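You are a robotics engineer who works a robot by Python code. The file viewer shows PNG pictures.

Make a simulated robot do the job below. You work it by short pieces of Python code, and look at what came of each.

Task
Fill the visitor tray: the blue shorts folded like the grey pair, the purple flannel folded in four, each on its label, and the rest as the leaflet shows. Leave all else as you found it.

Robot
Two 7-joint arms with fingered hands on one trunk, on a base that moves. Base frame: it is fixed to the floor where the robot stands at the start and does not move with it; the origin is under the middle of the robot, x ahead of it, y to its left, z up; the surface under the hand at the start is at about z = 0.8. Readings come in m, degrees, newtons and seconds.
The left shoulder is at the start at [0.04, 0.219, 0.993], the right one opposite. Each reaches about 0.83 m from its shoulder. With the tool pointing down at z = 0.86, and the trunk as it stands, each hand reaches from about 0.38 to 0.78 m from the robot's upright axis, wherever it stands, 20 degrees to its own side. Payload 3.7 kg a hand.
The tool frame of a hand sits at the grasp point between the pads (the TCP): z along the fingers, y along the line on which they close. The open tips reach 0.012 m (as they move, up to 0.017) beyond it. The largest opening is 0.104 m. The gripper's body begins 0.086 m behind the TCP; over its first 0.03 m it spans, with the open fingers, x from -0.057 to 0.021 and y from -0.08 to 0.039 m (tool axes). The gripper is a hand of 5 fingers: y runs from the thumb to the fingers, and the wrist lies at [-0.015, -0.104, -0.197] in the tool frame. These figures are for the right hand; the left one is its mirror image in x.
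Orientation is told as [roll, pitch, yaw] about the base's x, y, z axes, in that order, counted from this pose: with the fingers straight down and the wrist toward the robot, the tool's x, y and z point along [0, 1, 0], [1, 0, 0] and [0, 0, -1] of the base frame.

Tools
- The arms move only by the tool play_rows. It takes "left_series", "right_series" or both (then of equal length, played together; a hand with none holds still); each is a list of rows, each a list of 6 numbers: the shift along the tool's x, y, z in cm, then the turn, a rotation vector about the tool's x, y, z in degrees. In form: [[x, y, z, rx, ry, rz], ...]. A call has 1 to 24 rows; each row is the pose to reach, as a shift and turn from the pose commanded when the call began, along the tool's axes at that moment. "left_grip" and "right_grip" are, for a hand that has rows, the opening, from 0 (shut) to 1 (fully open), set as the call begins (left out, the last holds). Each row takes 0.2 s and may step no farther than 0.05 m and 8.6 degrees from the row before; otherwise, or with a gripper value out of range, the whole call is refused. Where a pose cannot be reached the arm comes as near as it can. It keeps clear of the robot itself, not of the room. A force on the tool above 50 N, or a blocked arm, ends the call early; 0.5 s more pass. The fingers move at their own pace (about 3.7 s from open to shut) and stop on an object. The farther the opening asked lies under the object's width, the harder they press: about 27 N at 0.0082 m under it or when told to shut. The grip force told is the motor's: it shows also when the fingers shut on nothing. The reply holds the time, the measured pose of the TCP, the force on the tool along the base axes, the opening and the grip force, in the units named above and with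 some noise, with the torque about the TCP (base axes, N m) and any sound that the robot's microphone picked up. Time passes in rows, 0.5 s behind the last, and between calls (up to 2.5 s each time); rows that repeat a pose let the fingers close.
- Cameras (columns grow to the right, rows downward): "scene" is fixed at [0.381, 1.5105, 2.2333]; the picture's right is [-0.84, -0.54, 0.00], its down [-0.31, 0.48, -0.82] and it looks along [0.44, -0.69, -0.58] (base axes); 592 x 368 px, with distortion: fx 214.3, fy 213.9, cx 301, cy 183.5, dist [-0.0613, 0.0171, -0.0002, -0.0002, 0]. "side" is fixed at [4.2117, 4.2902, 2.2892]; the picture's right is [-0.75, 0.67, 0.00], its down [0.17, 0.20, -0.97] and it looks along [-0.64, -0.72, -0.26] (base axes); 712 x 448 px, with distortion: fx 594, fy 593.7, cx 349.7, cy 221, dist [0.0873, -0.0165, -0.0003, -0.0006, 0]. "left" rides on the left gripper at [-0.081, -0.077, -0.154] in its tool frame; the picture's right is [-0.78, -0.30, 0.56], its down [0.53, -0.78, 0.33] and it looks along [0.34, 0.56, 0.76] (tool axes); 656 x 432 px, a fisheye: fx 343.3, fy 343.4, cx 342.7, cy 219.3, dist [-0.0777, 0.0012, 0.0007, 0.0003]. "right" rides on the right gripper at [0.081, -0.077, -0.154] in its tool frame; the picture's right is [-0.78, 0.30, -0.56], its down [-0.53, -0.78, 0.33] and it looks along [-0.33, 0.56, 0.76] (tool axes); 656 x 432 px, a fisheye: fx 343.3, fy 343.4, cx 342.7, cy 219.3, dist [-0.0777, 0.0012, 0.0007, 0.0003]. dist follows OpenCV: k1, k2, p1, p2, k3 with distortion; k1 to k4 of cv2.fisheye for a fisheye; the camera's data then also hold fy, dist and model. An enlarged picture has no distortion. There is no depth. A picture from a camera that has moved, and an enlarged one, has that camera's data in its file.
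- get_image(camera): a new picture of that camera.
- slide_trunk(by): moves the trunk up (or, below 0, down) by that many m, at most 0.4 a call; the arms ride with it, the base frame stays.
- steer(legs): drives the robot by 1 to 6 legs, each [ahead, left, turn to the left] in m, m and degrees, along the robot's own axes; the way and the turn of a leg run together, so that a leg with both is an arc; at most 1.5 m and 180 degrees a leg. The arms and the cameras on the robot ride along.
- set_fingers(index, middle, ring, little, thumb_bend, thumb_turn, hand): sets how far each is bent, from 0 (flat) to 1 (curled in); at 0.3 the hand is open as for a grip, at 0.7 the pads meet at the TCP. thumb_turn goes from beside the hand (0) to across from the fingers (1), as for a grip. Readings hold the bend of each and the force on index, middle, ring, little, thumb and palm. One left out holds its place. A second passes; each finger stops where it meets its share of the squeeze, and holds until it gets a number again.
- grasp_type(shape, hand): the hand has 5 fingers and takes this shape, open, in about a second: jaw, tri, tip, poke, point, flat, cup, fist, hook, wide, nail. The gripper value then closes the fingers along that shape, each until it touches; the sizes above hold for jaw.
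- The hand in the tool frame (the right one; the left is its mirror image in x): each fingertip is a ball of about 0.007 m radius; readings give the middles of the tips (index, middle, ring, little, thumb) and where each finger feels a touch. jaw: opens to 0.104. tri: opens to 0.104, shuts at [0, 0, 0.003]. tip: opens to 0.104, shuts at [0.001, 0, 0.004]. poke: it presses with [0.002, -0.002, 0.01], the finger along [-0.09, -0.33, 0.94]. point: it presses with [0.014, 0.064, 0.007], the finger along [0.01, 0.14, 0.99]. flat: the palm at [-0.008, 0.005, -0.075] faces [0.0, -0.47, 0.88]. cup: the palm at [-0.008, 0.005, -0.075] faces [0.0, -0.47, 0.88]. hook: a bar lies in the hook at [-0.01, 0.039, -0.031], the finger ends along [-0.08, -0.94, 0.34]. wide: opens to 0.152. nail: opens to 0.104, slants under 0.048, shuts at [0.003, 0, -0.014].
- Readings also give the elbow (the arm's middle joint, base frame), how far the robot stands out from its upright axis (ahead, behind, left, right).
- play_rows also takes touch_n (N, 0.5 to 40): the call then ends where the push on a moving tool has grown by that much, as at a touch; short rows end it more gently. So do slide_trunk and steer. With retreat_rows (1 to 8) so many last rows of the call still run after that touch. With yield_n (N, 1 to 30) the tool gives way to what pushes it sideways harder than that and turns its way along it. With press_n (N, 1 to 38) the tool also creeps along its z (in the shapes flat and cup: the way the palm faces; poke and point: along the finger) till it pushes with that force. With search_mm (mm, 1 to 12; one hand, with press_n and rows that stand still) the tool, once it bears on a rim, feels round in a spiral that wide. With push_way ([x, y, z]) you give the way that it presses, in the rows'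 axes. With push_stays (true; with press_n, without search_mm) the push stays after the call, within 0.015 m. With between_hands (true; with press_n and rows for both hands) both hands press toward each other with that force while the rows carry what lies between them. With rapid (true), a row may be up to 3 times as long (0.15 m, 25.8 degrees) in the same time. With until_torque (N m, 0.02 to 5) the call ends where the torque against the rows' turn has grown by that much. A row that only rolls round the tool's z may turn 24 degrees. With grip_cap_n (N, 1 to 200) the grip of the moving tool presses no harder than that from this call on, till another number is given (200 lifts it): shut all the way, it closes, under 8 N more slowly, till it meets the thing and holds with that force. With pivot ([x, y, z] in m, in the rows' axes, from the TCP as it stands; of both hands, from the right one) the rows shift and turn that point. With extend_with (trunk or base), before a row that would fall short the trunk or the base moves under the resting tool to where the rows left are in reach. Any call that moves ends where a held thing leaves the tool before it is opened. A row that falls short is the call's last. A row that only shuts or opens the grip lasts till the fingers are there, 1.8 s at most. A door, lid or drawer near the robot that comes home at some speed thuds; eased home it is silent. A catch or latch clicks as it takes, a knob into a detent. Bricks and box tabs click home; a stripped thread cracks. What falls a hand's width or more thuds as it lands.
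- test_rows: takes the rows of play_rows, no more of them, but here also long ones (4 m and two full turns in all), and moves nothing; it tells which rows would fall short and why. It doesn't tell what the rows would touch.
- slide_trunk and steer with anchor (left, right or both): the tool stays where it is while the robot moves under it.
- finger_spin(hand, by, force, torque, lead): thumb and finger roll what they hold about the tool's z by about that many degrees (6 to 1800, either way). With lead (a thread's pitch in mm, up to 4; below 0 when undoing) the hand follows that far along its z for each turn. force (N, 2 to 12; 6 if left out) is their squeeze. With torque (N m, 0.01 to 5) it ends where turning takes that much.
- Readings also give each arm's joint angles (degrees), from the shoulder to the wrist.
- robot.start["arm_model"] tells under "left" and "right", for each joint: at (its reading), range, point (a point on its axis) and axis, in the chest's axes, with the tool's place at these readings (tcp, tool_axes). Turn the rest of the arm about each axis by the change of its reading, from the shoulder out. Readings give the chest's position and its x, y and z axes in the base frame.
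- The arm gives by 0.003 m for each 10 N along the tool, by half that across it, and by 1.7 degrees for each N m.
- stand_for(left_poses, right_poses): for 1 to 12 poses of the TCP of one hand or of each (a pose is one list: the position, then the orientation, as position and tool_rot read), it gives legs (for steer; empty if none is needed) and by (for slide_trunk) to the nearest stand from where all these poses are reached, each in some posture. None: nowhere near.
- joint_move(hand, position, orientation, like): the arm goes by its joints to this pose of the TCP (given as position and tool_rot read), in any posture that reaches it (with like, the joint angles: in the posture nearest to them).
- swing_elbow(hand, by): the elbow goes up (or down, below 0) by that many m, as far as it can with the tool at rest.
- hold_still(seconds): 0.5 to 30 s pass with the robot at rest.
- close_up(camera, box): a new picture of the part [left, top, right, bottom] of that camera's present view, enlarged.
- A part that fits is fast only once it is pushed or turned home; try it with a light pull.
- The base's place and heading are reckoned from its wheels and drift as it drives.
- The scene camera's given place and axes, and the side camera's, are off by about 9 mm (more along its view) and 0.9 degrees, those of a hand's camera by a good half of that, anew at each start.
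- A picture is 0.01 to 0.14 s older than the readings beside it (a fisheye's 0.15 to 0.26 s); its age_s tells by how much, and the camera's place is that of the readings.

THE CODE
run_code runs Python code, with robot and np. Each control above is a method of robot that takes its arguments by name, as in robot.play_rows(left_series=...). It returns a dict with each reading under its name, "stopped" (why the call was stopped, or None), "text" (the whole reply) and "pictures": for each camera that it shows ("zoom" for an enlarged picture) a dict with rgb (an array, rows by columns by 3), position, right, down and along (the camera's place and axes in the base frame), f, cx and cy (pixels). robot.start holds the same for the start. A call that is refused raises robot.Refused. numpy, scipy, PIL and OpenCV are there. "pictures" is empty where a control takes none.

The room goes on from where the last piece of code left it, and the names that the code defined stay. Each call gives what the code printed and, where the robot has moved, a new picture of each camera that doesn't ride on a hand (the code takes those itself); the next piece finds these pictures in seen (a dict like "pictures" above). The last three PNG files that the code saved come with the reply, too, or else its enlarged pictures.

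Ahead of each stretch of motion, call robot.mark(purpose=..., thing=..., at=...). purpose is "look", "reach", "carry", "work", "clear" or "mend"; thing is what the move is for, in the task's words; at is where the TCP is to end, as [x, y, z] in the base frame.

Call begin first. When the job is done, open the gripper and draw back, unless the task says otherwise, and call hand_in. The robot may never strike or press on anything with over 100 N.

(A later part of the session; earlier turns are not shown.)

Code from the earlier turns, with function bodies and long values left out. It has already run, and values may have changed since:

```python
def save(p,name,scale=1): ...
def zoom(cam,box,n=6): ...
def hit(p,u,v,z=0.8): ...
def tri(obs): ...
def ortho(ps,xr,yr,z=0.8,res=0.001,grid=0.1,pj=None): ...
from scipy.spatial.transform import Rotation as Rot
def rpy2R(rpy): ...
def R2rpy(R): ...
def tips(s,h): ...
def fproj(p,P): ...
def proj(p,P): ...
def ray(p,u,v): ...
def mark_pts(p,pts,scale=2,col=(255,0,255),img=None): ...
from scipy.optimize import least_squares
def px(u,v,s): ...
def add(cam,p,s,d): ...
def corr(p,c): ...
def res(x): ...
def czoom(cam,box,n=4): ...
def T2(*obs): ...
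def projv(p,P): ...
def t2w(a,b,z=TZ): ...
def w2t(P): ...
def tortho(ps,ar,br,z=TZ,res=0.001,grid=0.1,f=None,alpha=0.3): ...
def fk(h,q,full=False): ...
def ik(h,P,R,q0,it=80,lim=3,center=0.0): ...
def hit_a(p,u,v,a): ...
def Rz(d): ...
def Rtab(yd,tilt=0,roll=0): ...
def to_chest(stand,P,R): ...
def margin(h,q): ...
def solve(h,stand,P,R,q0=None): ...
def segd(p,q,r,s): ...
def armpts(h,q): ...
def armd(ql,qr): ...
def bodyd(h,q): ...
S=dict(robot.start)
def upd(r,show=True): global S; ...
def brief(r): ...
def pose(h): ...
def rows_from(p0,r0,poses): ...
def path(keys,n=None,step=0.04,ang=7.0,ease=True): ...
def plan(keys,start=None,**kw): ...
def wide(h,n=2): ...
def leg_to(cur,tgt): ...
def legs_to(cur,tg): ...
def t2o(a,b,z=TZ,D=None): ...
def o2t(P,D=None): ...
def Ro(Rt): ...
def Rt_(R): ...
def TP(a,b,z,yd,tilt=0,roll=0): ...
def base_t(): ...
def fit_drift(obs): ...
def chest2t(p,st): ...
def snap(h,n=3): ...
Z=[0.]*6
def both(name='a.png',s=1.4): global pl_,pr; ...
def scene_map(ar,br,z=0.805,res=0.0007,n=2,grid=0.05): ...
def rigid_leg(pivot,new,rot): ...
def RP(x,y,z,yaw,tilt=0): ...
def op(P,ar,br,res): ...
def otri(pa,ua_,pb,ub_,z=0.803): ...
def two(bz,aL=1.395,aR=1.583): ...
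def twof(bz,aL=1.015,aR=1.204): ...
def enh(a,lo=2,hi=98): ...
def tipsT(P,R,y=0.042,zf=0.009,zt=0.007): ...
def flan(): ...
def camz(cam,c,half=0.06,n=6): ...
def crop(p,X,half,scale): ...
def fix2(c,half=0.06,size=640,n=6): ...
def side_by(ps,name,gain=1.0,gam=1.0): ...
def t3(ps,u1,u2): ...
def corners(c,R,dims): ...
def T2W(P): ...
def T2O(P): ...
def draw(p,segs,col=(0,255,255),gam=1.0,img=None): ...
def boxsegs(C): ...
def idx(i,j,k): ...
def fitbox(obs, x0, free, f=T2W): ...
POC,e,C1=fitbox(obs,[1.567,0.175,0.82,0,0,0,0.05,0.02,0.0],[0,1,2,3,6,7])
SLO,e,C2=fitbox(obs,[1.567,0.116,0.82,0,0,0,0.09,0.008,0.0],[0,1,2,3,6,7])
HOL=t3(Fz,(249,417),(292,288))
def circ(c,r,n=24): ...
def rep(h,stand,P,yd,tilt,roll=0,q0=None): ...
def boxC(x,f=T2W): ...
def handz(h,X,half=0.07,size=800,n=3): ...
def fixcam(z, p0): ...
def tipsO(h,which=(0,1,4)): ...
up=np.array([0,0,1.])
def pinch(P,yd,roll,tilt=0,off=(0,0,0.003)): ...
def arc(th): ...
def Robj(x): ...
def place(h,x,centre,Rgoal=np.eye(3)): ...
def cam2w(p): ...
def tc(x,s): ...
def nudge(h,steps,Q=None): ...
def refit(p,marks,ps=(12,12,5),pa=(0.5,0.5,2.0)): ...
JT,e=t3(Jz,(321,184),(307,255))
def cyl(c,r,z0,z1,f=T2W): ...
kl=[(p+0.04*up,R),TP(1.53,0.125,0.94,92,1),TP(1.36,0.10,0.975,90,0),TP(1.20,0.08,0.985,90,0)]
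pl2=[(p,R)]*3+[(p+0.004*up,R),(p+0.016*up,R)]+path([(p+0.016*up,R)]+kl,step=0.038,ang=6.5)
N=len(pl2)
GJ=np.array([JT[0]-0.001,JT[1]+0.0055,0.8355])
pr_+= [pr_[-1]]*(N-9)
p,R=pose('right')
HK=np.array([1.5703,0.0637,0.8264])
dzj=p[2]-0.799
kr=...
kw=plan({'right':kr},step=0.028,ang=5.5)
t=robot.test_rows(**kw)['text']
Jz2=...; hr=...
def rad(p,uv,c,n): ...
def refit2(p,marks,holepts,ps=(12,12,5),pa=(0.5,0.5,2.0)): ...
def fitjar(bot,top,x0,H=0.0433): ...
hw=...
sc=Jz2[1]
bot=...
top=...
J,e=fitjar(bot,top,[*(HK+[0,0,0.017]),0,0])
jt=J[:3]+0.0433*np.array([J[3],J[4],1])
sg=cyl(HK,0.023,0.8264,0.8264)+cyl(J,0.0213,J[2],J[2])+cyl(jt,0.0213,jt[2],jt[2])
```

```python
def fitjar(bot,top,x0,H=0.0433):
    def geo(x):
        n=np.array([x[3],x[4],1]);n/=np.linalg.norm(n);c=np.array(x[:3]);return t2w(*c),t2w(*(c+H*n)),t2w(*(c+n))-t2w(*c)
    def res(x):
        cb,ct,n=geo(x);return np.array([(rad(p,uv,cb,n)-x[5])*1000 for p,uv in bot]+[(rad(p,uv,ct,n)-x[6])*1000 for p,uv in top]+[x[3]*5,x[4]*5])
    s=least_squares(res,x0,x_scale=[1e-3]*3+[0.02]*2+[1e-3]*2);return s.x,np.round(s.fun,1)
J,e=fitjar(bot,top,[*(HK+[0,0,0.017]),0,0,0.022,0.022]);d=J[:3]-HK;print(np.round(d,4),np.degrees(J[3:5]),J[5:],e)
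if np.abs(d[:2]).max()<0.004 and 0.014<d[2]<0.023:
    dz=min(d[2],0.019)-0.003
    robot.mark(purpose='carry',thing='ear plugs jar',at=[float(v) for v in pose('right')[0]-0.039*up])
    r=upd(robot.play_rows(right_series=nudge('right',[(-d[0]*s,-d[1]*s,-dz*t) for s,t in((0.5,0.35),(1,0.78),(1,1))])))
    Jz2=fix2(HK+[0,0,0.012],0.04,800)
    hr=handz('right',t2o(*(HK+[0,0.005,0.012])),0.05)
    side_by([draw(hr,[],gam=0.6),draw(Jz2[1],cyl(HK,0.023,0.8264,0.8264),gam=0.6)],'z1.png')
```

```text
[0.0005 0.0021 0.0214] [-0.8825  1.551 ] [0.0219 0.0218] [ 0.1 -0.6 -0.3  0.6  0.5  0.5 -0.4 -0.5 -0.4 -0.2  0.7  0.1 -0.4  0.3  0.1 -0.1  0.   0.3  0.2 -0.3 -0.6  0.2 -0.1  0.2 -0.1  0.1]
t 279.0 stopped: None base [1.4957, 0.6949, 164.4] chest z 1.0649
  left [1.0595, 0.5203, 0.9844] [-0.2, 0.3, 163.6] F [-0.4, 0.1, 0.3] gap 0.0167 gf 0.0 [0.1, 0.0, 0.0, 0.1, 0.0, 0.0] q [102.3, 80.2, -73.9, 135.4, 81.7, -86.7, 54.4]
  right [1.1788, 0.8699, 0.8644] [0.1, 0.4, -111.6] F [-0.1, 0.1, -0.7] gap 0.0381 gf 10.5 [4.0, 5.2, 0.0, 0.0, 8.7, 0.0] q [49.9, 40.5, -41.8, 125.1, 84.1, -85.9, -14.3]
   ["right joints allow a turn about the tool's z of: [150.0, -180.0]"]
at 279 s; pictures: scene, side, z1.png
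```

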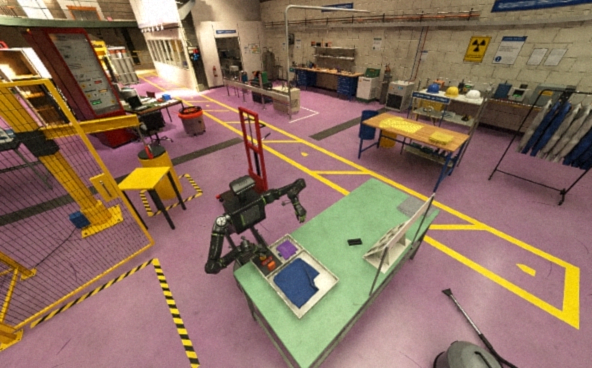

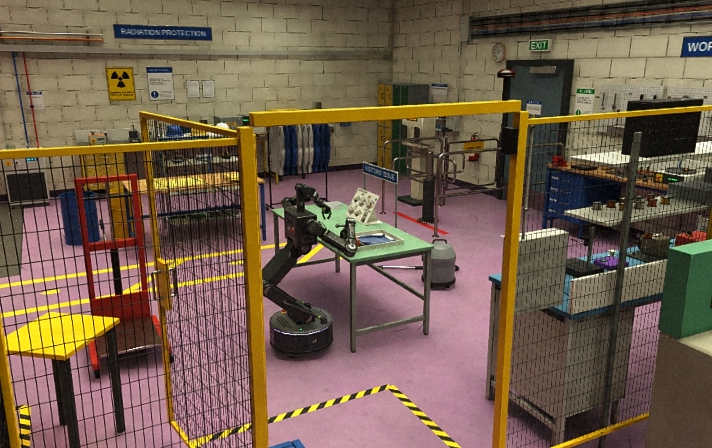

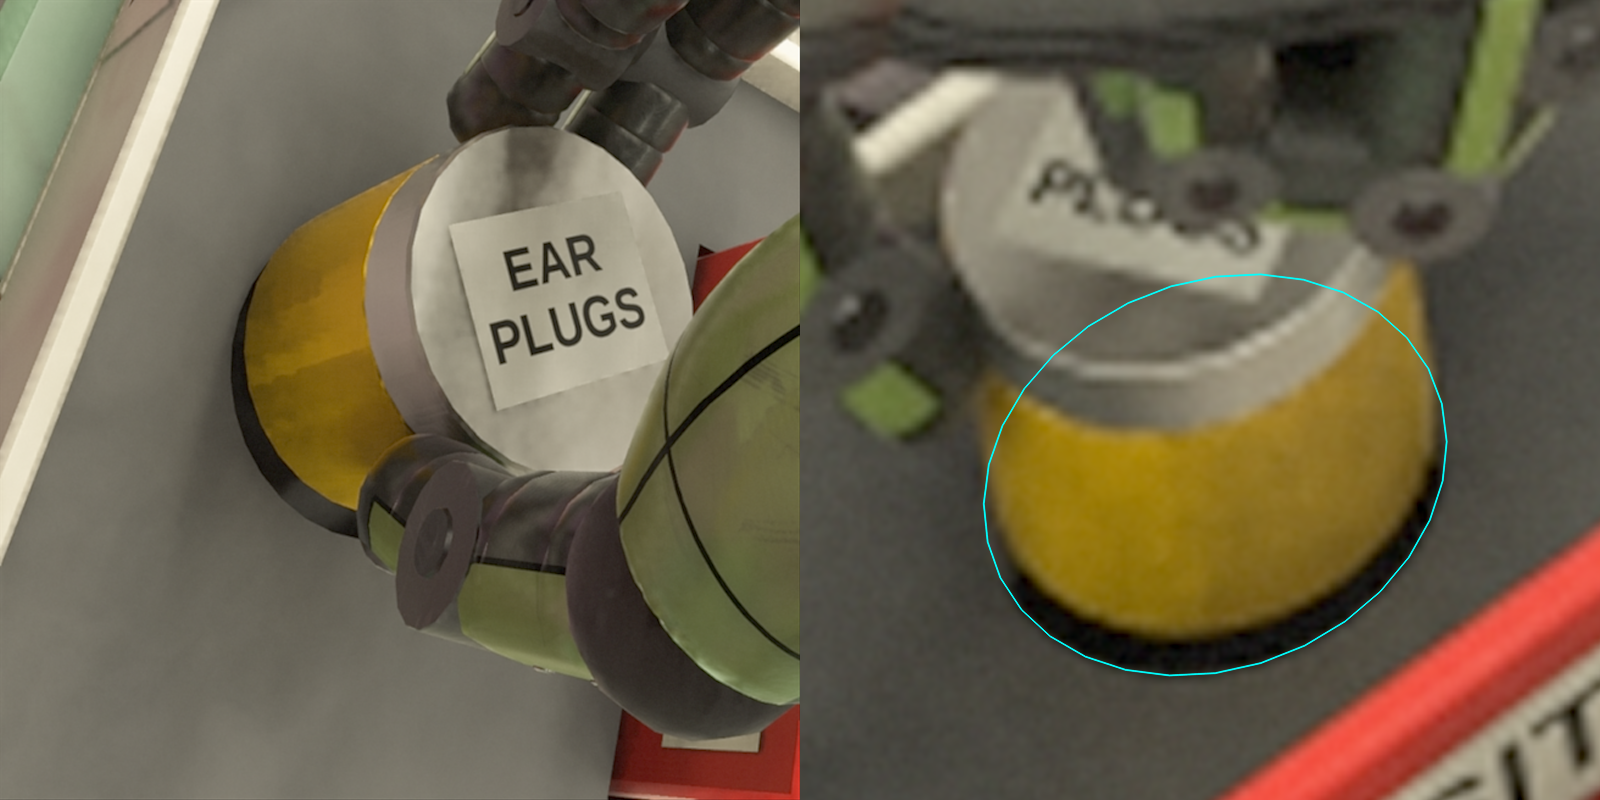

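```python
hw=refit2(cam2w(hr),[(tc(SLO,(-1,1,1)),(701,245))],[(231,365),(236,322),(250,290),(240,425),(265,478),(300,512),(345,536)],pa=(0.3,0.3,1.0))
sc=Jz2[1]
bot=[(hw,q) for q in[(244,345),(252,300),(275,252),(250,395),(275,450),(310,486),(350,508)]]+[(sc,q) for q in[(200,520),(235,582),(305,625),(385,638),(470,623),(555,575),(610,510),(633,440)]]
top=[(hw,q) for q in[(411,290),(418,225),(445,160),(490,132),(545,126),(610,152),(665,215),(690,285),(425,360),(470,432),(530,470),(590,471)]]+[(sc,q) for q in[(142,200),(170,300),(240,360),(325,375),(430,360)]]
J,e=fitjar(bot,top,[*(HK+[0,0,0.004]),0,0,0.022,0.022]);d=J[:3]-HK;print(np.round(d,4),np.degrees(J[3:5]),J[5:],e)
jt=J[:3]+0.0433*np.array([J[3],J[4],1])
sg=cyl(HK,0.023,0.8264,0.8264)+cyl(J,J[5],J[2],J[2])+cyl(jt,J[6],jt[2],jt[2])
side_by([draw(p,sg+boxsegs(boxC(SLO)),gam=0.6) for p in(hw,sc)],'z1.png')
```

```text
cam fix [15.61 -5.97 13.86 -0.25  0.51 -3.78] [ 0.31  0.08 -0.21  0.23  0.28 -0.46 -0.19 -0.08  0.67]
[-0.0014 -0.001   0.0059] [-3.0784  3.1021] [0.0233 0.0241] [ 0.3  0.2  0.4  0.2 -0.2 -0.6 -0.8 -0.5  0.6  1.   1.   0.6 -0.  -0.7 -1.3 -0.  -0.3  0.3 -0.2 -0.2  0.4  0.7  0.3  0.2 -0.2 -1.  -2.1  0.1  1.2  1.5  0.3
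 -0.9 -0.3  0.3]
at 279 s; pictures: z1.png
```

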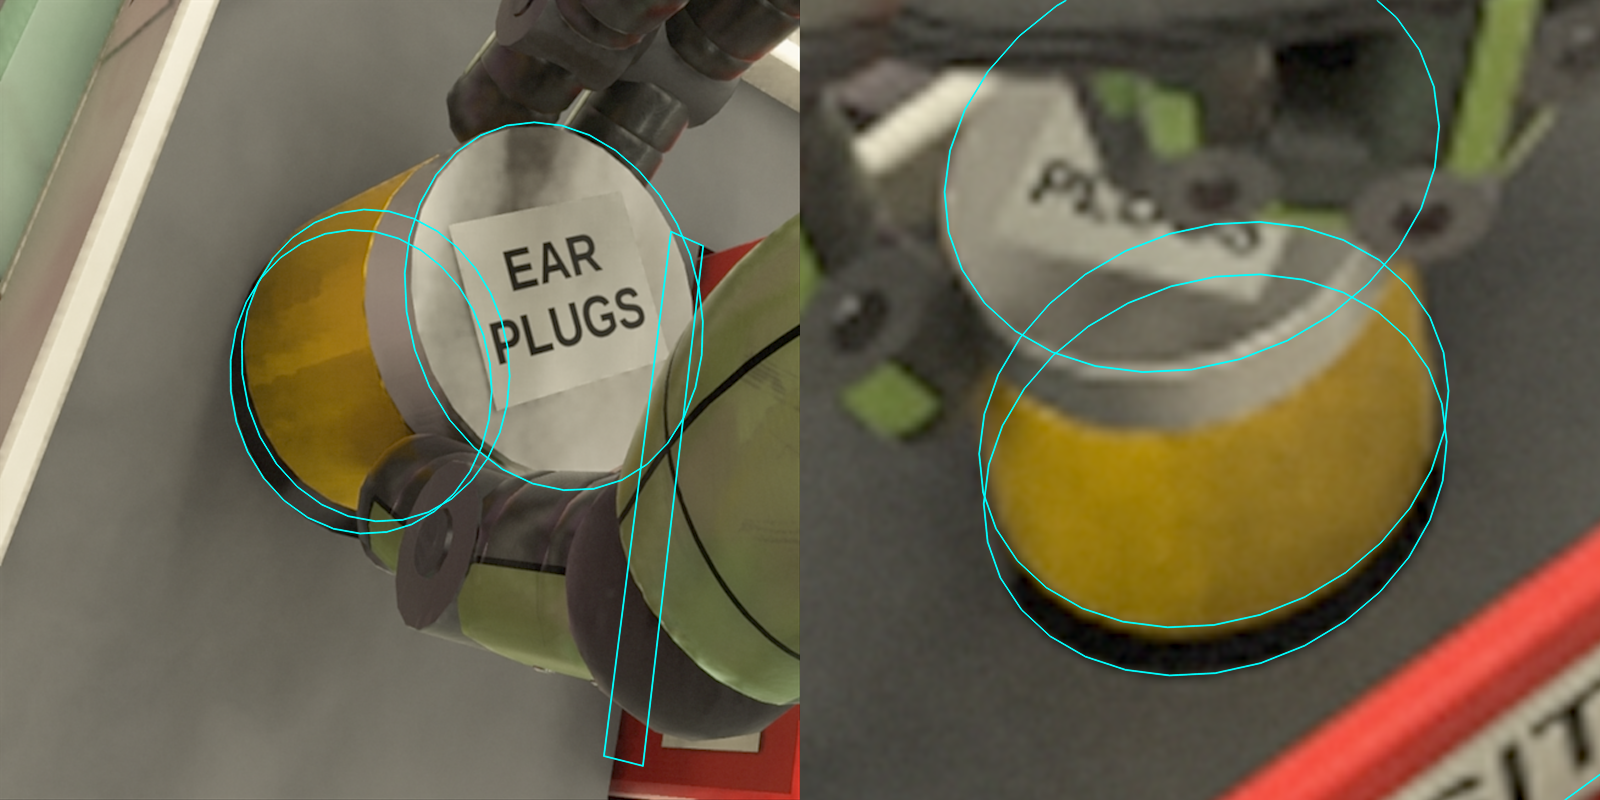

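```python
hw=refit2(cam2w(hr),[(tc(SLO,(-1,-1,1)),(701,245))],[(231,365),(236,322),(250,290),(240,425),(265,478),(300,512),(345,536)],pa=(0.3,0.3,1.0))
bot=[(hw,q) for q in[(244,345),(252,300),(275,252),(250,395),(275,450),(310,486),(350,508)]]+[(sc,q) for q in[(200,520),(235,582),(305,625),(385,638),(470,623),(555,575),(610,510),(633,440)]]
top=[(hw,q) for q in[(411,290),(418,225),(445,160),(490,132),(545,126),(610,152),(665,215),(690,285),(425,360),(470,432),(530,470),(590,471)]]+[(sc,q) for q in[(142,200),(170,300),(240,360),(325,375),(430,360)]]
J,e=fitjar(bot,top,[*(HK+[0,0,0.004]),0,0,0.022,0.022]);d=J[:3]-HK;print(np.round(d,4),np.degrees(J[3:5]),J[5:],e)
jt=J[:3]+0.0433*np.array([J[3],J[4],1])
sg=cyl(HK,0.023,0.8264,0.8264)+cyl(J,J[5],J[2],J[2])+cyl(jt,J[6],jt[2],jt[2])
side_by([draw(p,sg+boxsegs(boxC(SLO)),gam=0.6) for p in(hw,sc)],'z1.png')
```

```text
cam fix [ 7.36 -0.88  3.71 -0.08  0.11 -0.22] [ 0.07 -0.01 -0.05  0.19  0.01 -0.19 -0.01 -0.12  0.23]
[-0.0013 -0.0013  0.0031] [-2.2256  1.8533] [0.0221 0.0226] [ 0.  -0.   0.3 -0.1 -0.3 -0.6 -0.5  0.1  0.6  0.6  0.5  0.2 -0.1 -0.2 -0.4 -0.3 -0.4  0.4  0.  -0.   0.2  0.2 -0.1 -0.1 -0.3 -0.8 -1.7  0.7  1.1  1.2  0.3
 -0.4 -0.2  0.2]
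at 279 s; pictures: z1.png
```

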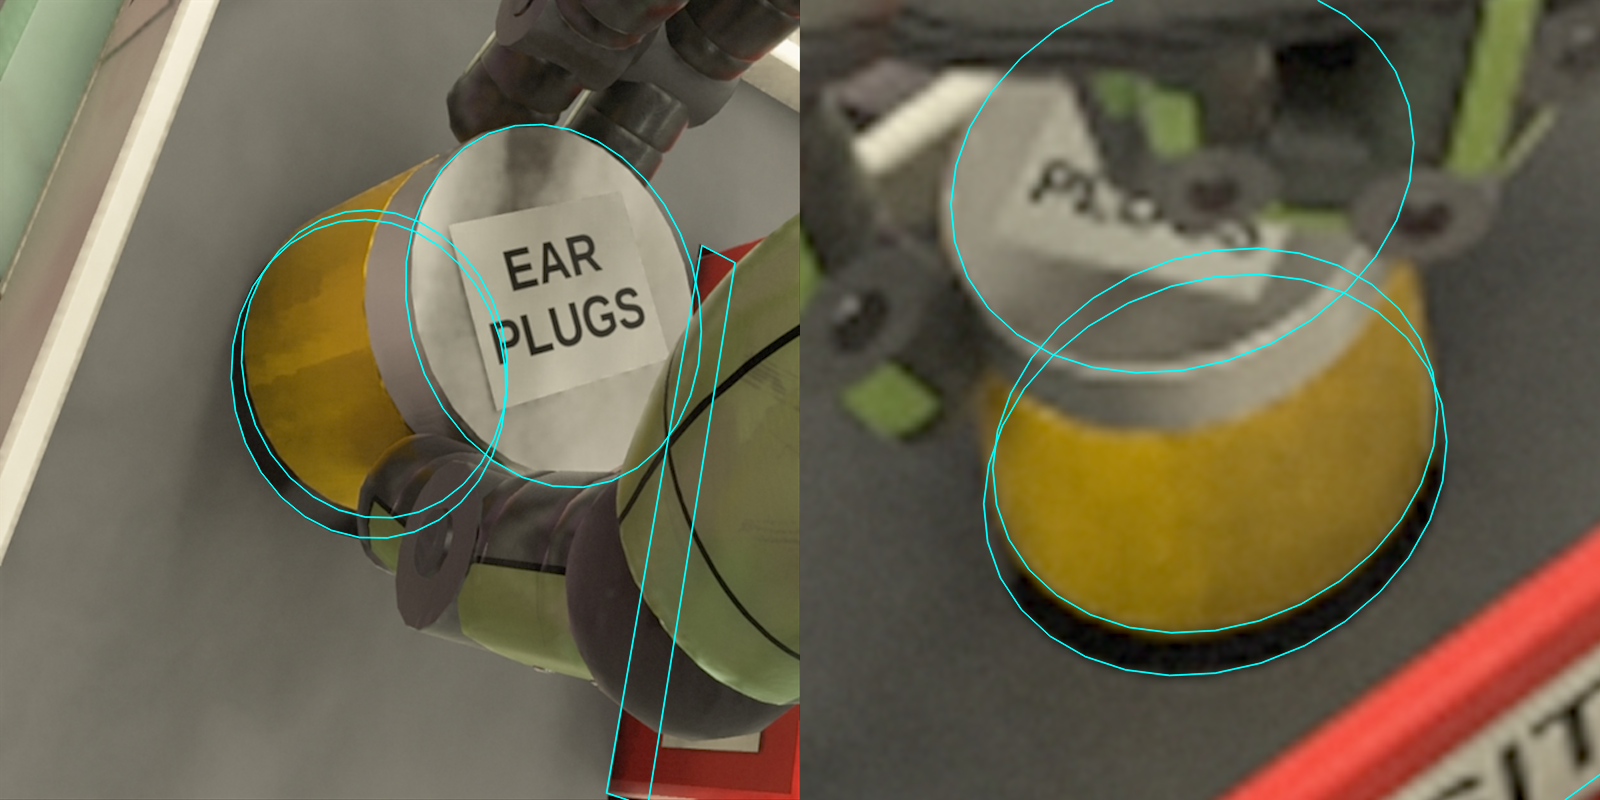

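```python
z0=pose('right')[0][2]
robot.mark(purpose='carry',thing='ear plugs jar',at=[float(v) for v in pose('right')[0]-0.023*up])
st=[(0.0014,0.0011,-0.001)]+[(0.0014+0.0004*d/20,0.0011-0.0003*d/20,-d/1000) for d in(2.5,4.5,7.5,11.5,15.5,18.5,20.5,21.5,22.5,23.5,24.5,25.5,26.5)]
r=upd(robot.play_rows(right_series=nudge('right',st),touch_n=2.5))
print('went',z0-pose('right')[0][2])
Jz2=fix2(HK+[0,0,0.012],0.06,800)
hr=handz('right',t2o(*(HK+[0,0.005,0.012])),0.06)
side_by([draw(hr,[],gam=0.6),draw(Jz2[1],cyl(HK,0.023,0.8264,0.8264)+boxsegs(boxC(SLO)),gam=0.6)],'z1.png')
```

```text
t 281.7 stopped: stopped in row 11 (right hand): the force on the tool changed by as much as was asked; the commanded pose now lies on the row's line, as far along as the tool got base [1.4957, 0.6949, 164.4] chest z 1.0649
  left [1.0597, 0.5203, 0.9845] [-0.2, 0.3, 163.6] F [-0.4, 0.1, 0.4] gap 0.0167 gf 0.1 [0.0, 0.1, 0.0, 0.0, 0.0, 0.1] q [102.3, 80.2, -73.9, 135.4, 81.7, -86.7, 54.4]
  right [1.179, 0.8724, 0.8442] [0.0, 0.4, -111.6] F [0.0, 0.3, 0.7] gap 0.0373 gf 11.6 [4.8, 6.0, 0.1, 0.0, 10.3, 0.1] q [46.9, 41.5, -42.7, 124.8, 82.1, -83.8, -16.7]
   ["right joints allow a turn about the tool's z of: [150.0, -180.0]", "stopped in row 11 (right hand): the force on the tool changed by as much as was asked; the commanded pose now lies on the row's line, as far along as the tool got"]
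went 0.020199999999999996
at 282 s; pictures: scene, side, z1.png
```

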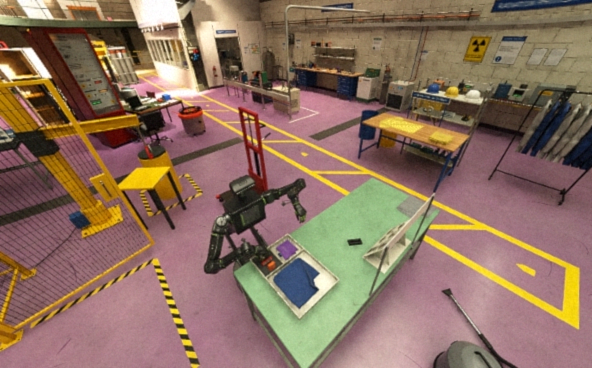

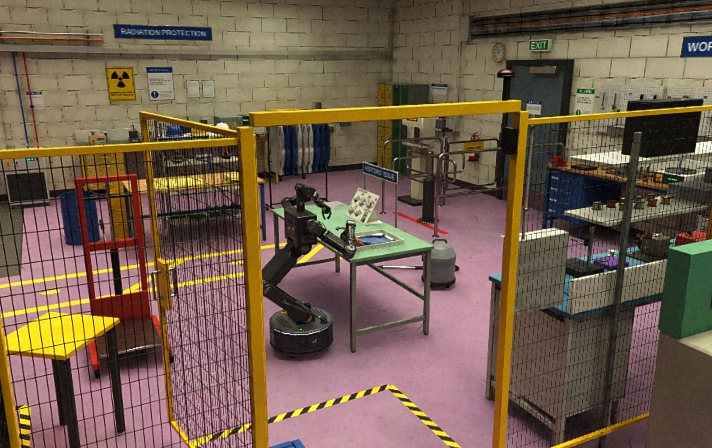

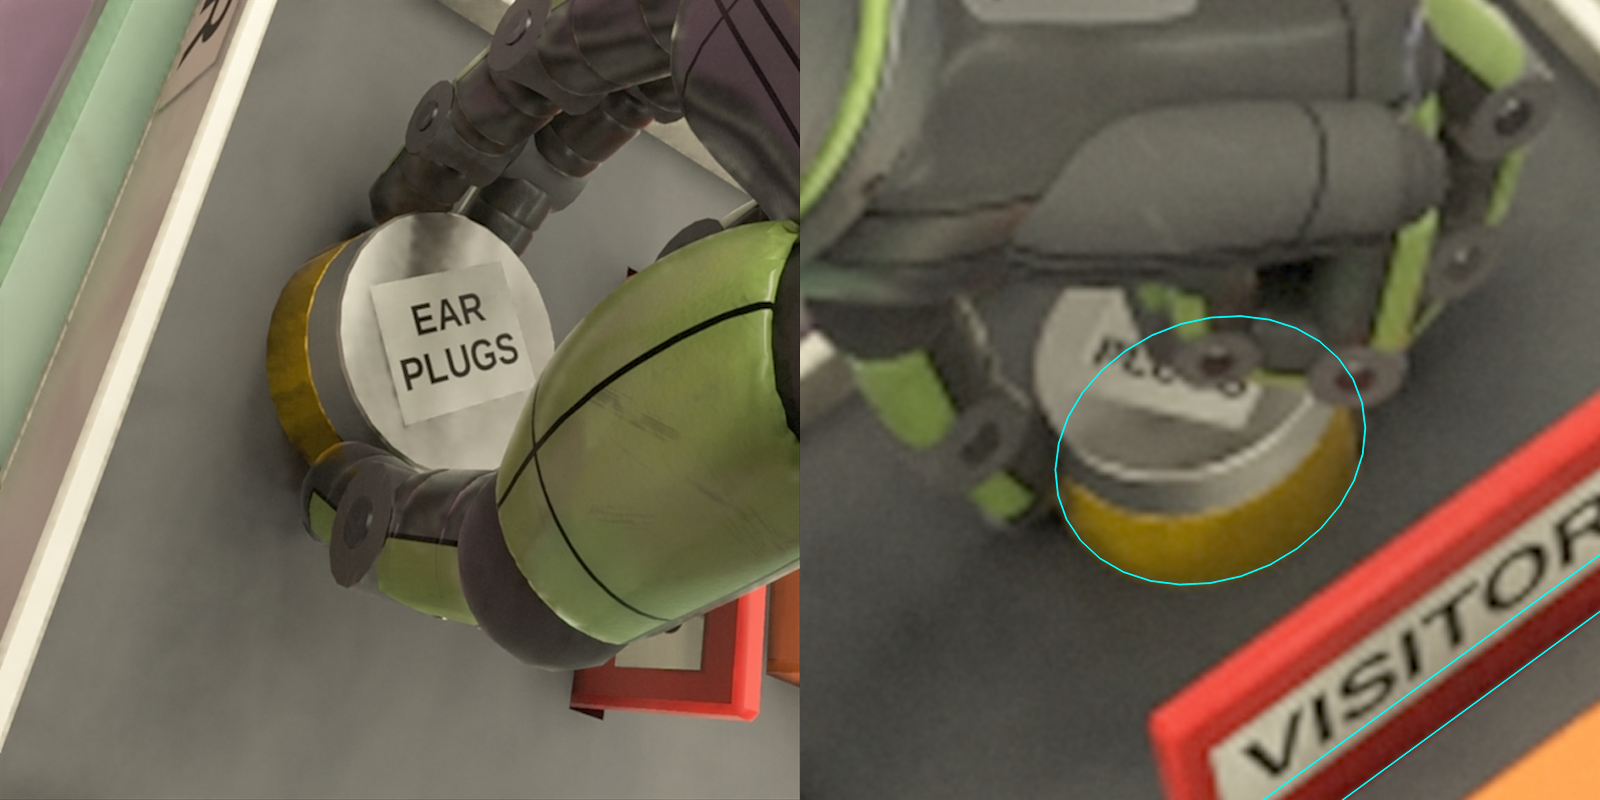

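```python
p,R=pose('right')
kr=[(p+0.06*up,R),TP(1.63,0.07,0.97,160,0),TP(1.76,0.11,1.02,135,5)]
pr_=[(p,R)]*2+[(p+0.003*up,R),(p+0.015*up,R)]+path([(p+0.015*up,R)]+kr,step=0.034,ang=6)
kw=dict(right_series=rows_from(p,R,pr_),left_series=[Z]*len(pr_));print(len(pr_))
t=robot.test_rows(**kw)['text'];print(t[:200])
if t.startswith('every row'):
    robot.mark(purpose='clear',thing='ear plugs jar',at=[float(v) for v in kr[-1][0]])
    r=upd(robot.play_rows(**kw,right_grip=0.66,left_grip=0.66))
    save(czoom('side',[330,215,405,258]),'z1.png',1.8)
    save(czoom('scene',[245,230,345,320]),'z2.png',1.8)
    both('a.png')
```

```text
14
every row is in reach
left fingertips at the last pose, as now bent (base frame): [[1.046, 0.534, 0.98], [1.042, 0.516, 0.98], [1.059, 0.494, 1.039], [1.057, 0.483, 1.046], [1.075, 0.516, 0.981]]
righ
t 286.4 stopped: None base [1.4957, 0.6949, 164.4] chest z 1.0647
  left [1.0587, 0.5205, 0.9841] [-0.2, 0.3, 163.5] F [-0.4, 0.2, 0.3] gap 0.068 gf 0.0 [0.0, 0.0, 0.0, 0.0, 0.0, 0.0] q [102.1, 80.2, -74.0, 135.2, 81.5, -86.5, 54.1]
  right [1.1885, 1.065, 1.0195] [-0.1, -4.9, -151.2] F [0.2, 0.2, -0.4] gap 0.0686 gf 0.1 [0.0, 0.0, 0.0, 0.0, 0.0, 0.1] q [55.5, 67.8, -16.5, 118.3, 98.1, -89.9, 0.8]
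   ["left joints allow a turn about the tool's z of: [220.0, -130.0]", "right joints allow a turn about the tool's z of: [180.0, -170.0]"]
at 286 s; pictures: scene, side, z1.png, z2.png, a.png
```

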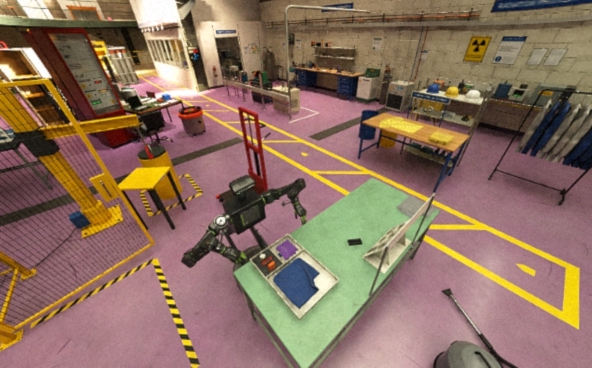

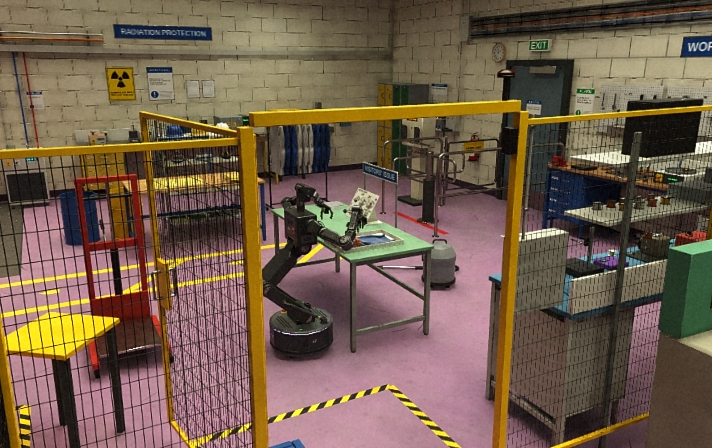

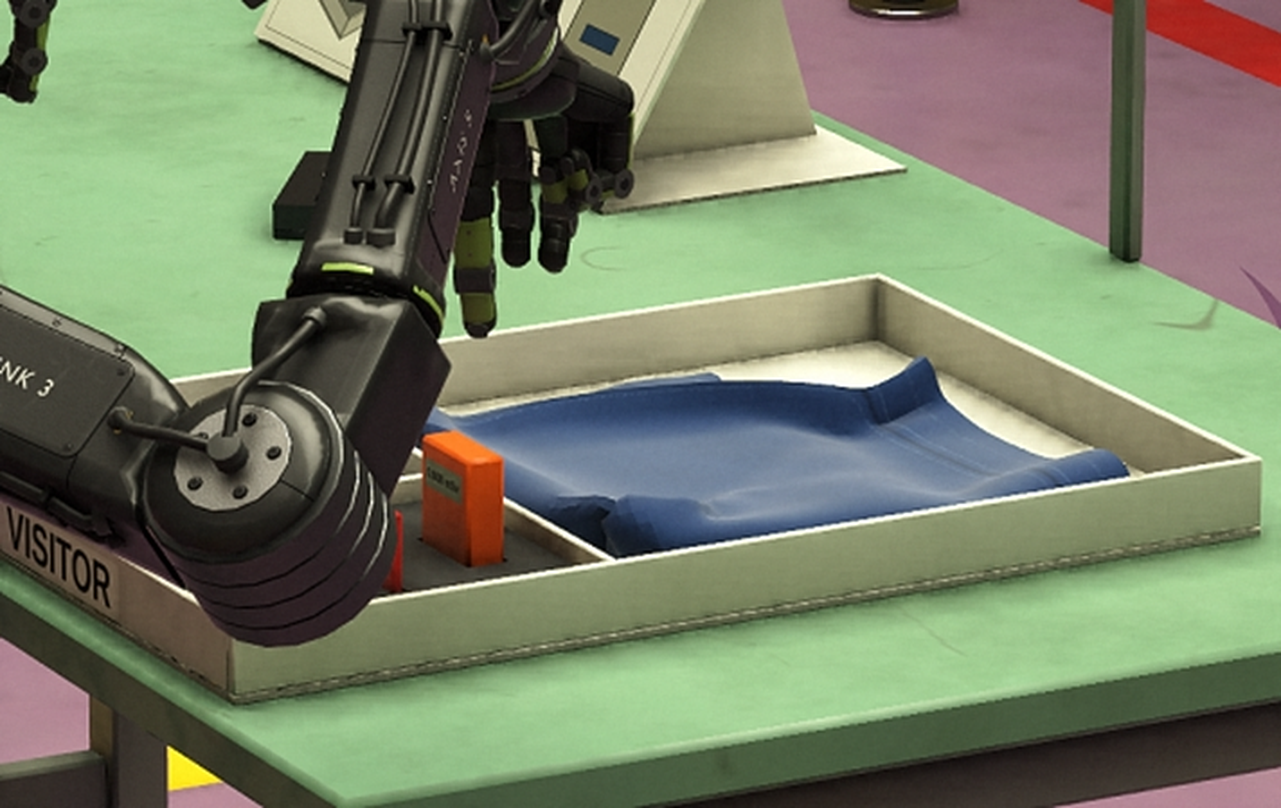

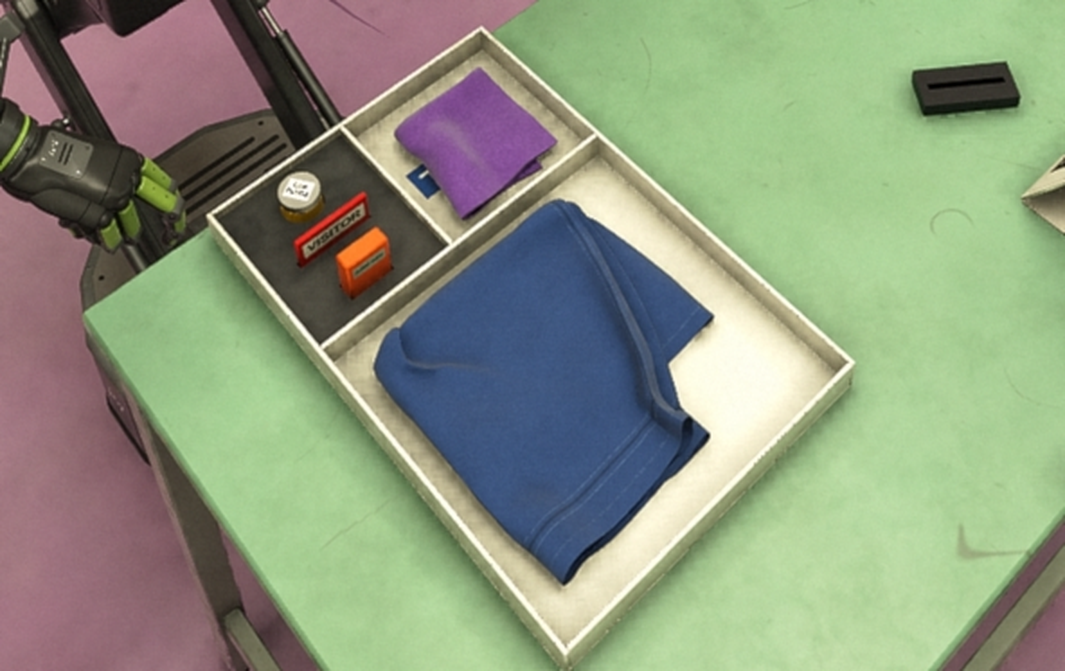

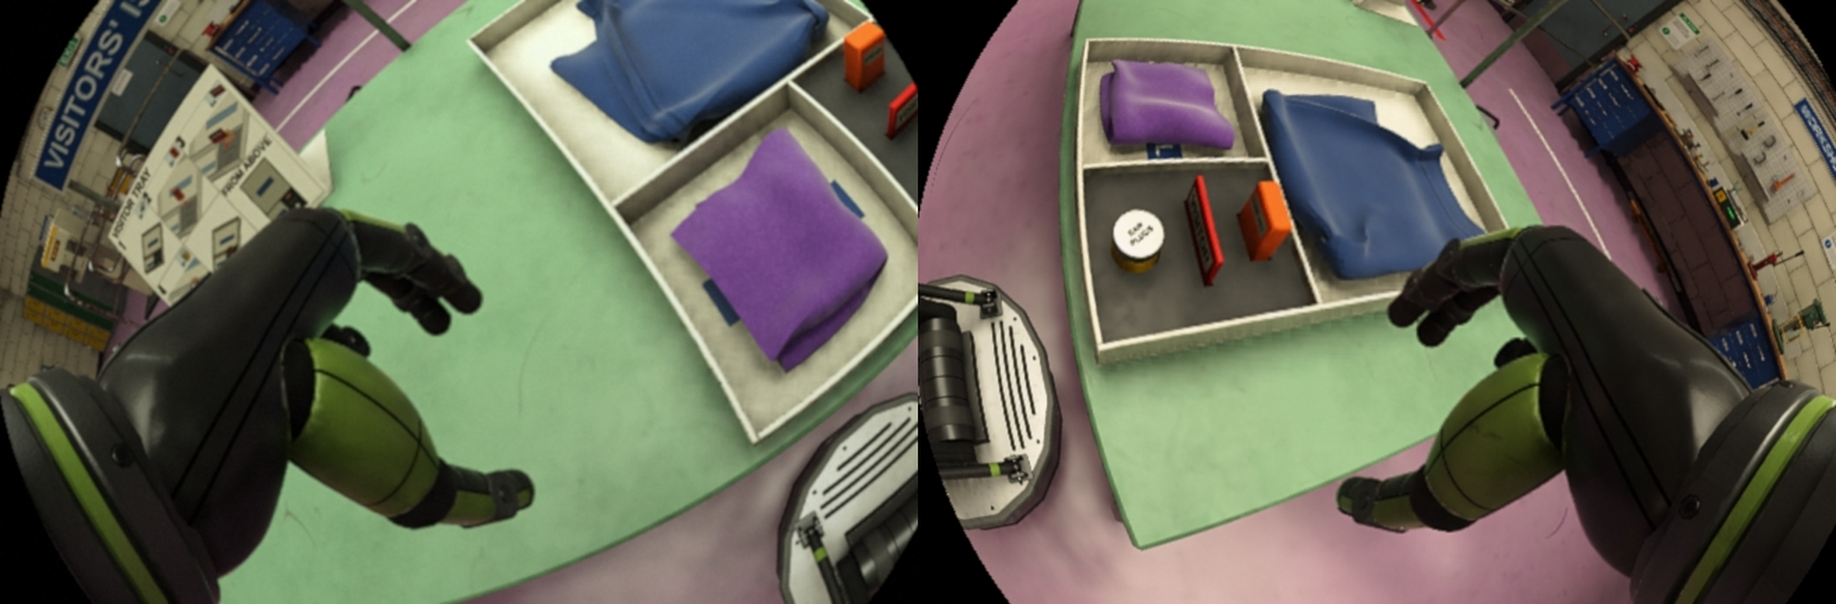

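```python
m1=scene_map((-0.05,0.42),(0.38,0.82),z=0.805,res=0.0007,n=4);m2=scene_map((1.24,1.71),(0.17,0.61),z=0.808,res=0.0007,n=4)
side_by([m1,m2],'m.png')
Fz2=fix2((1.567,0.116,0.84),0.1,800)
sg=cyl(HK,0.0218,0.8504,0.8504)+boxsegs(boxC(np.array([1.57,0.122,0.8354,0,0,0,0.0845,0.005,0.058])))+boxsegs(boxC(np.array([1.5698,0.1791,0.8414,0,0,0,0.049,0.019,0.07])))
hr=handz('right',t2o(1.57,0.12,0.84),0.11)
side_by([draw(hr,[],gam=0.75),draw(Fz2[1],sg,gam=0.75)],'z1.png')
a0=robot.start['pictures']['scene']['rgb'];a1=robot.get_image(camera='scene')['pictures']['scene']['rgb']
b0=robot.start['pictures']['side']['rgb'][:368,60:652];b1=robot.get_image(camera='side')['pictures']['side']['rgb'][:368,60:652]
save(np.concatenate([np.concatenate([a0,a1],1),np.concatenate([b0,b1],1)],0),'z2.png',1.5)
```

```text
at 286 s; pictures: m.png, z1.png, z2.png
```

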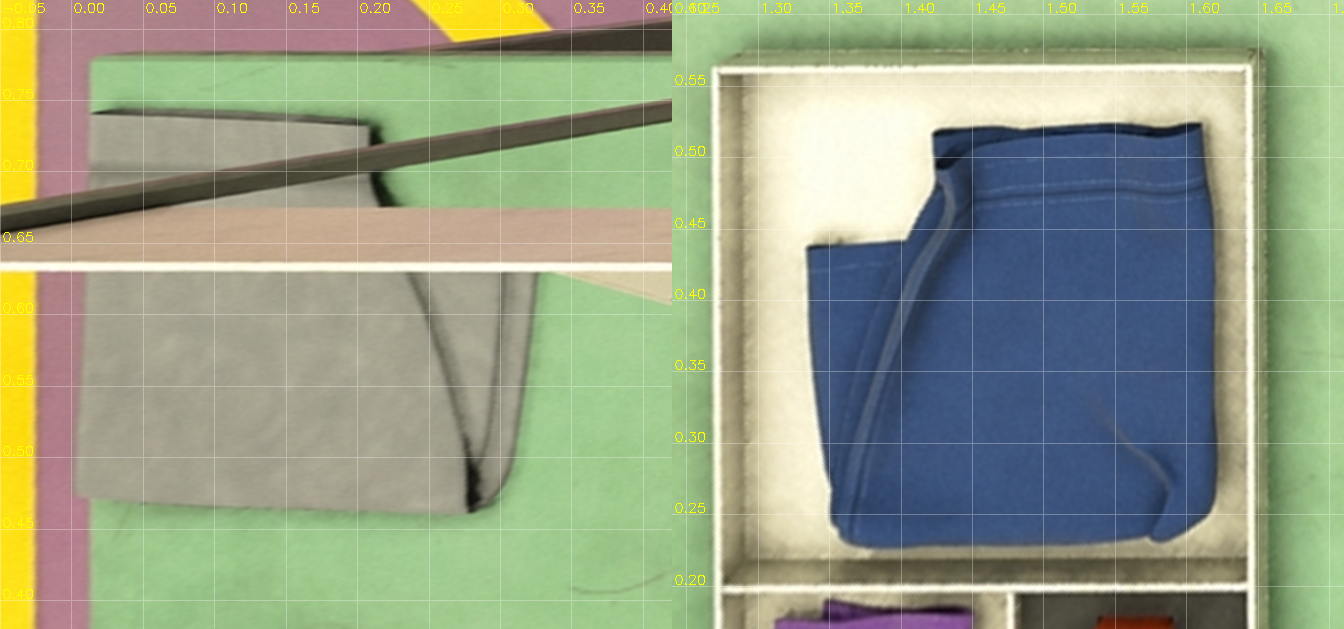

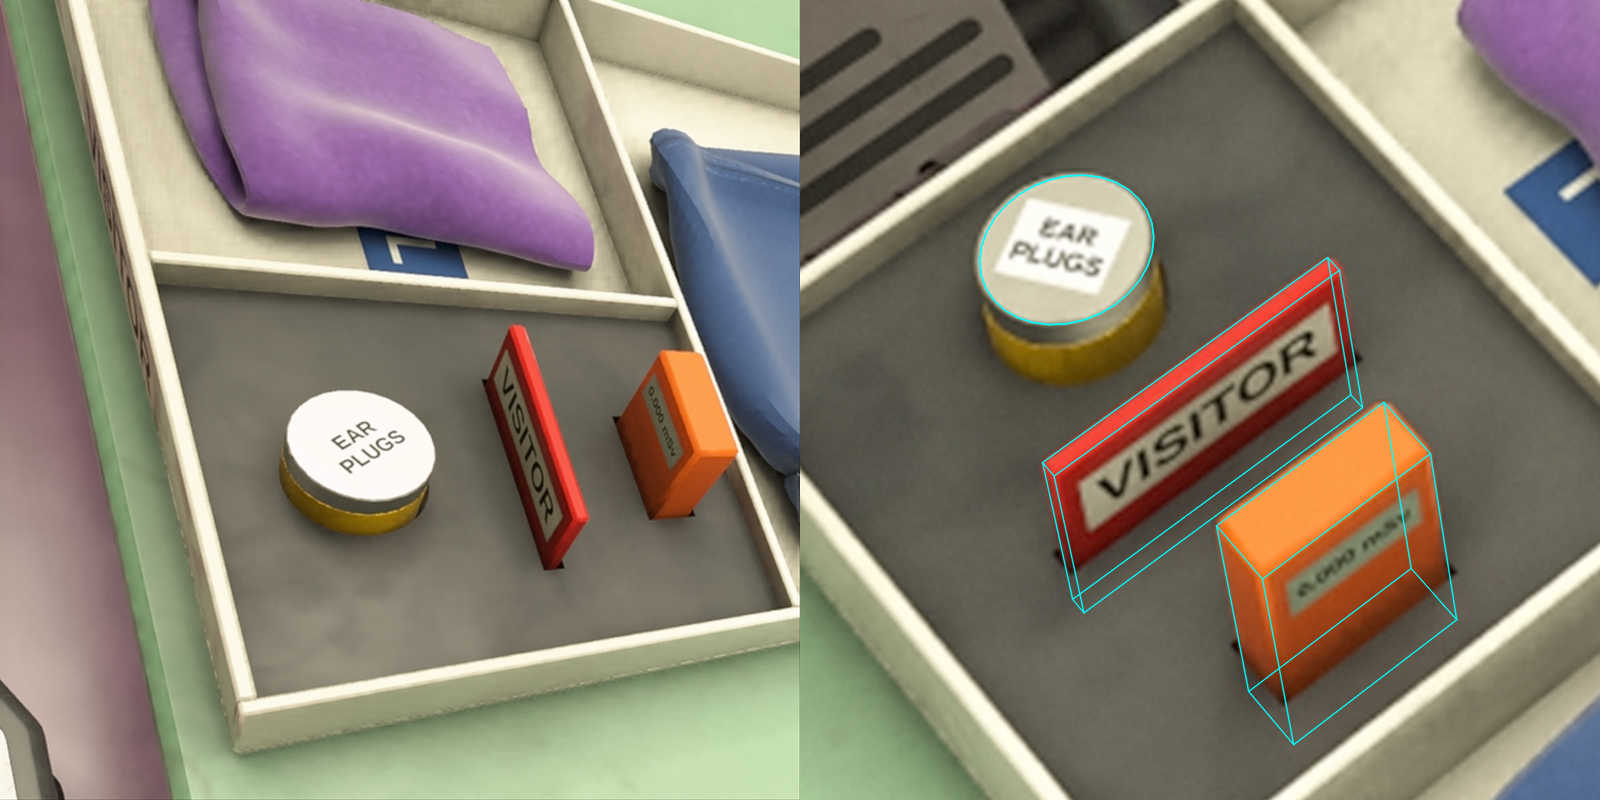

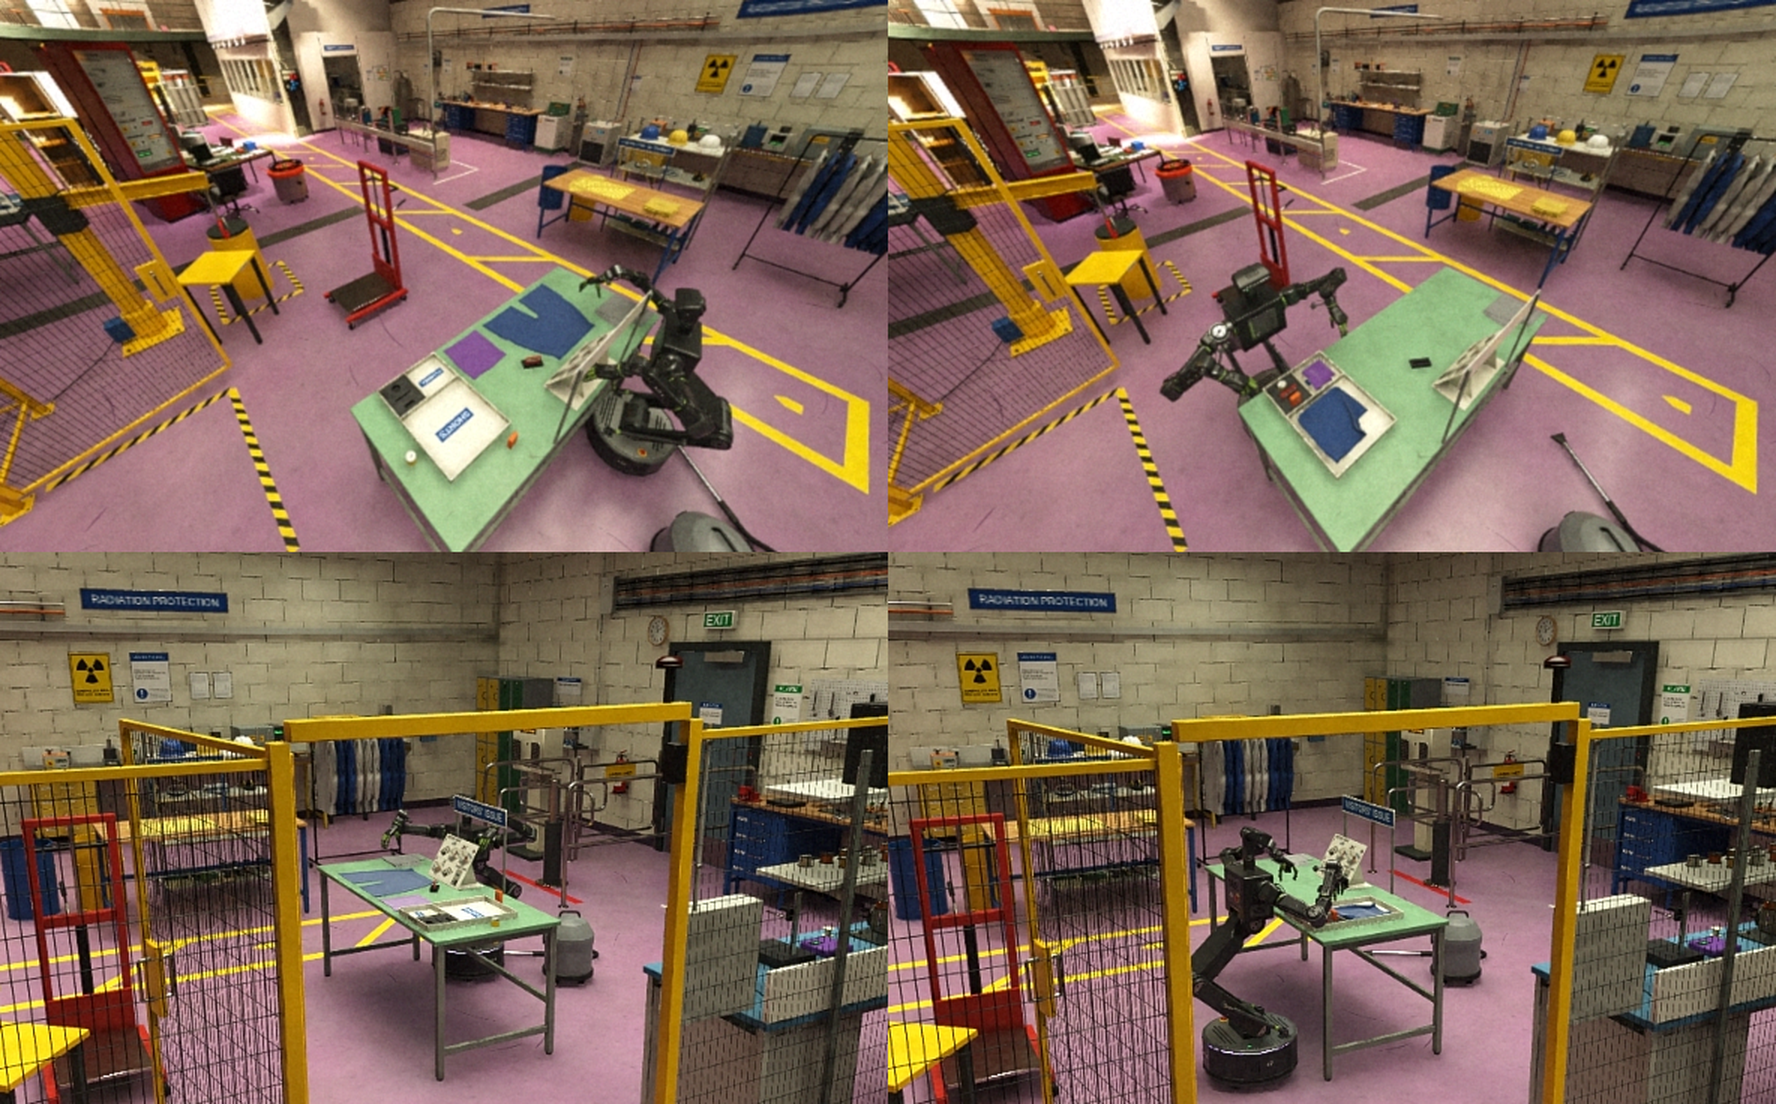

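Request:
hand_in()

```text
Handed in.
```

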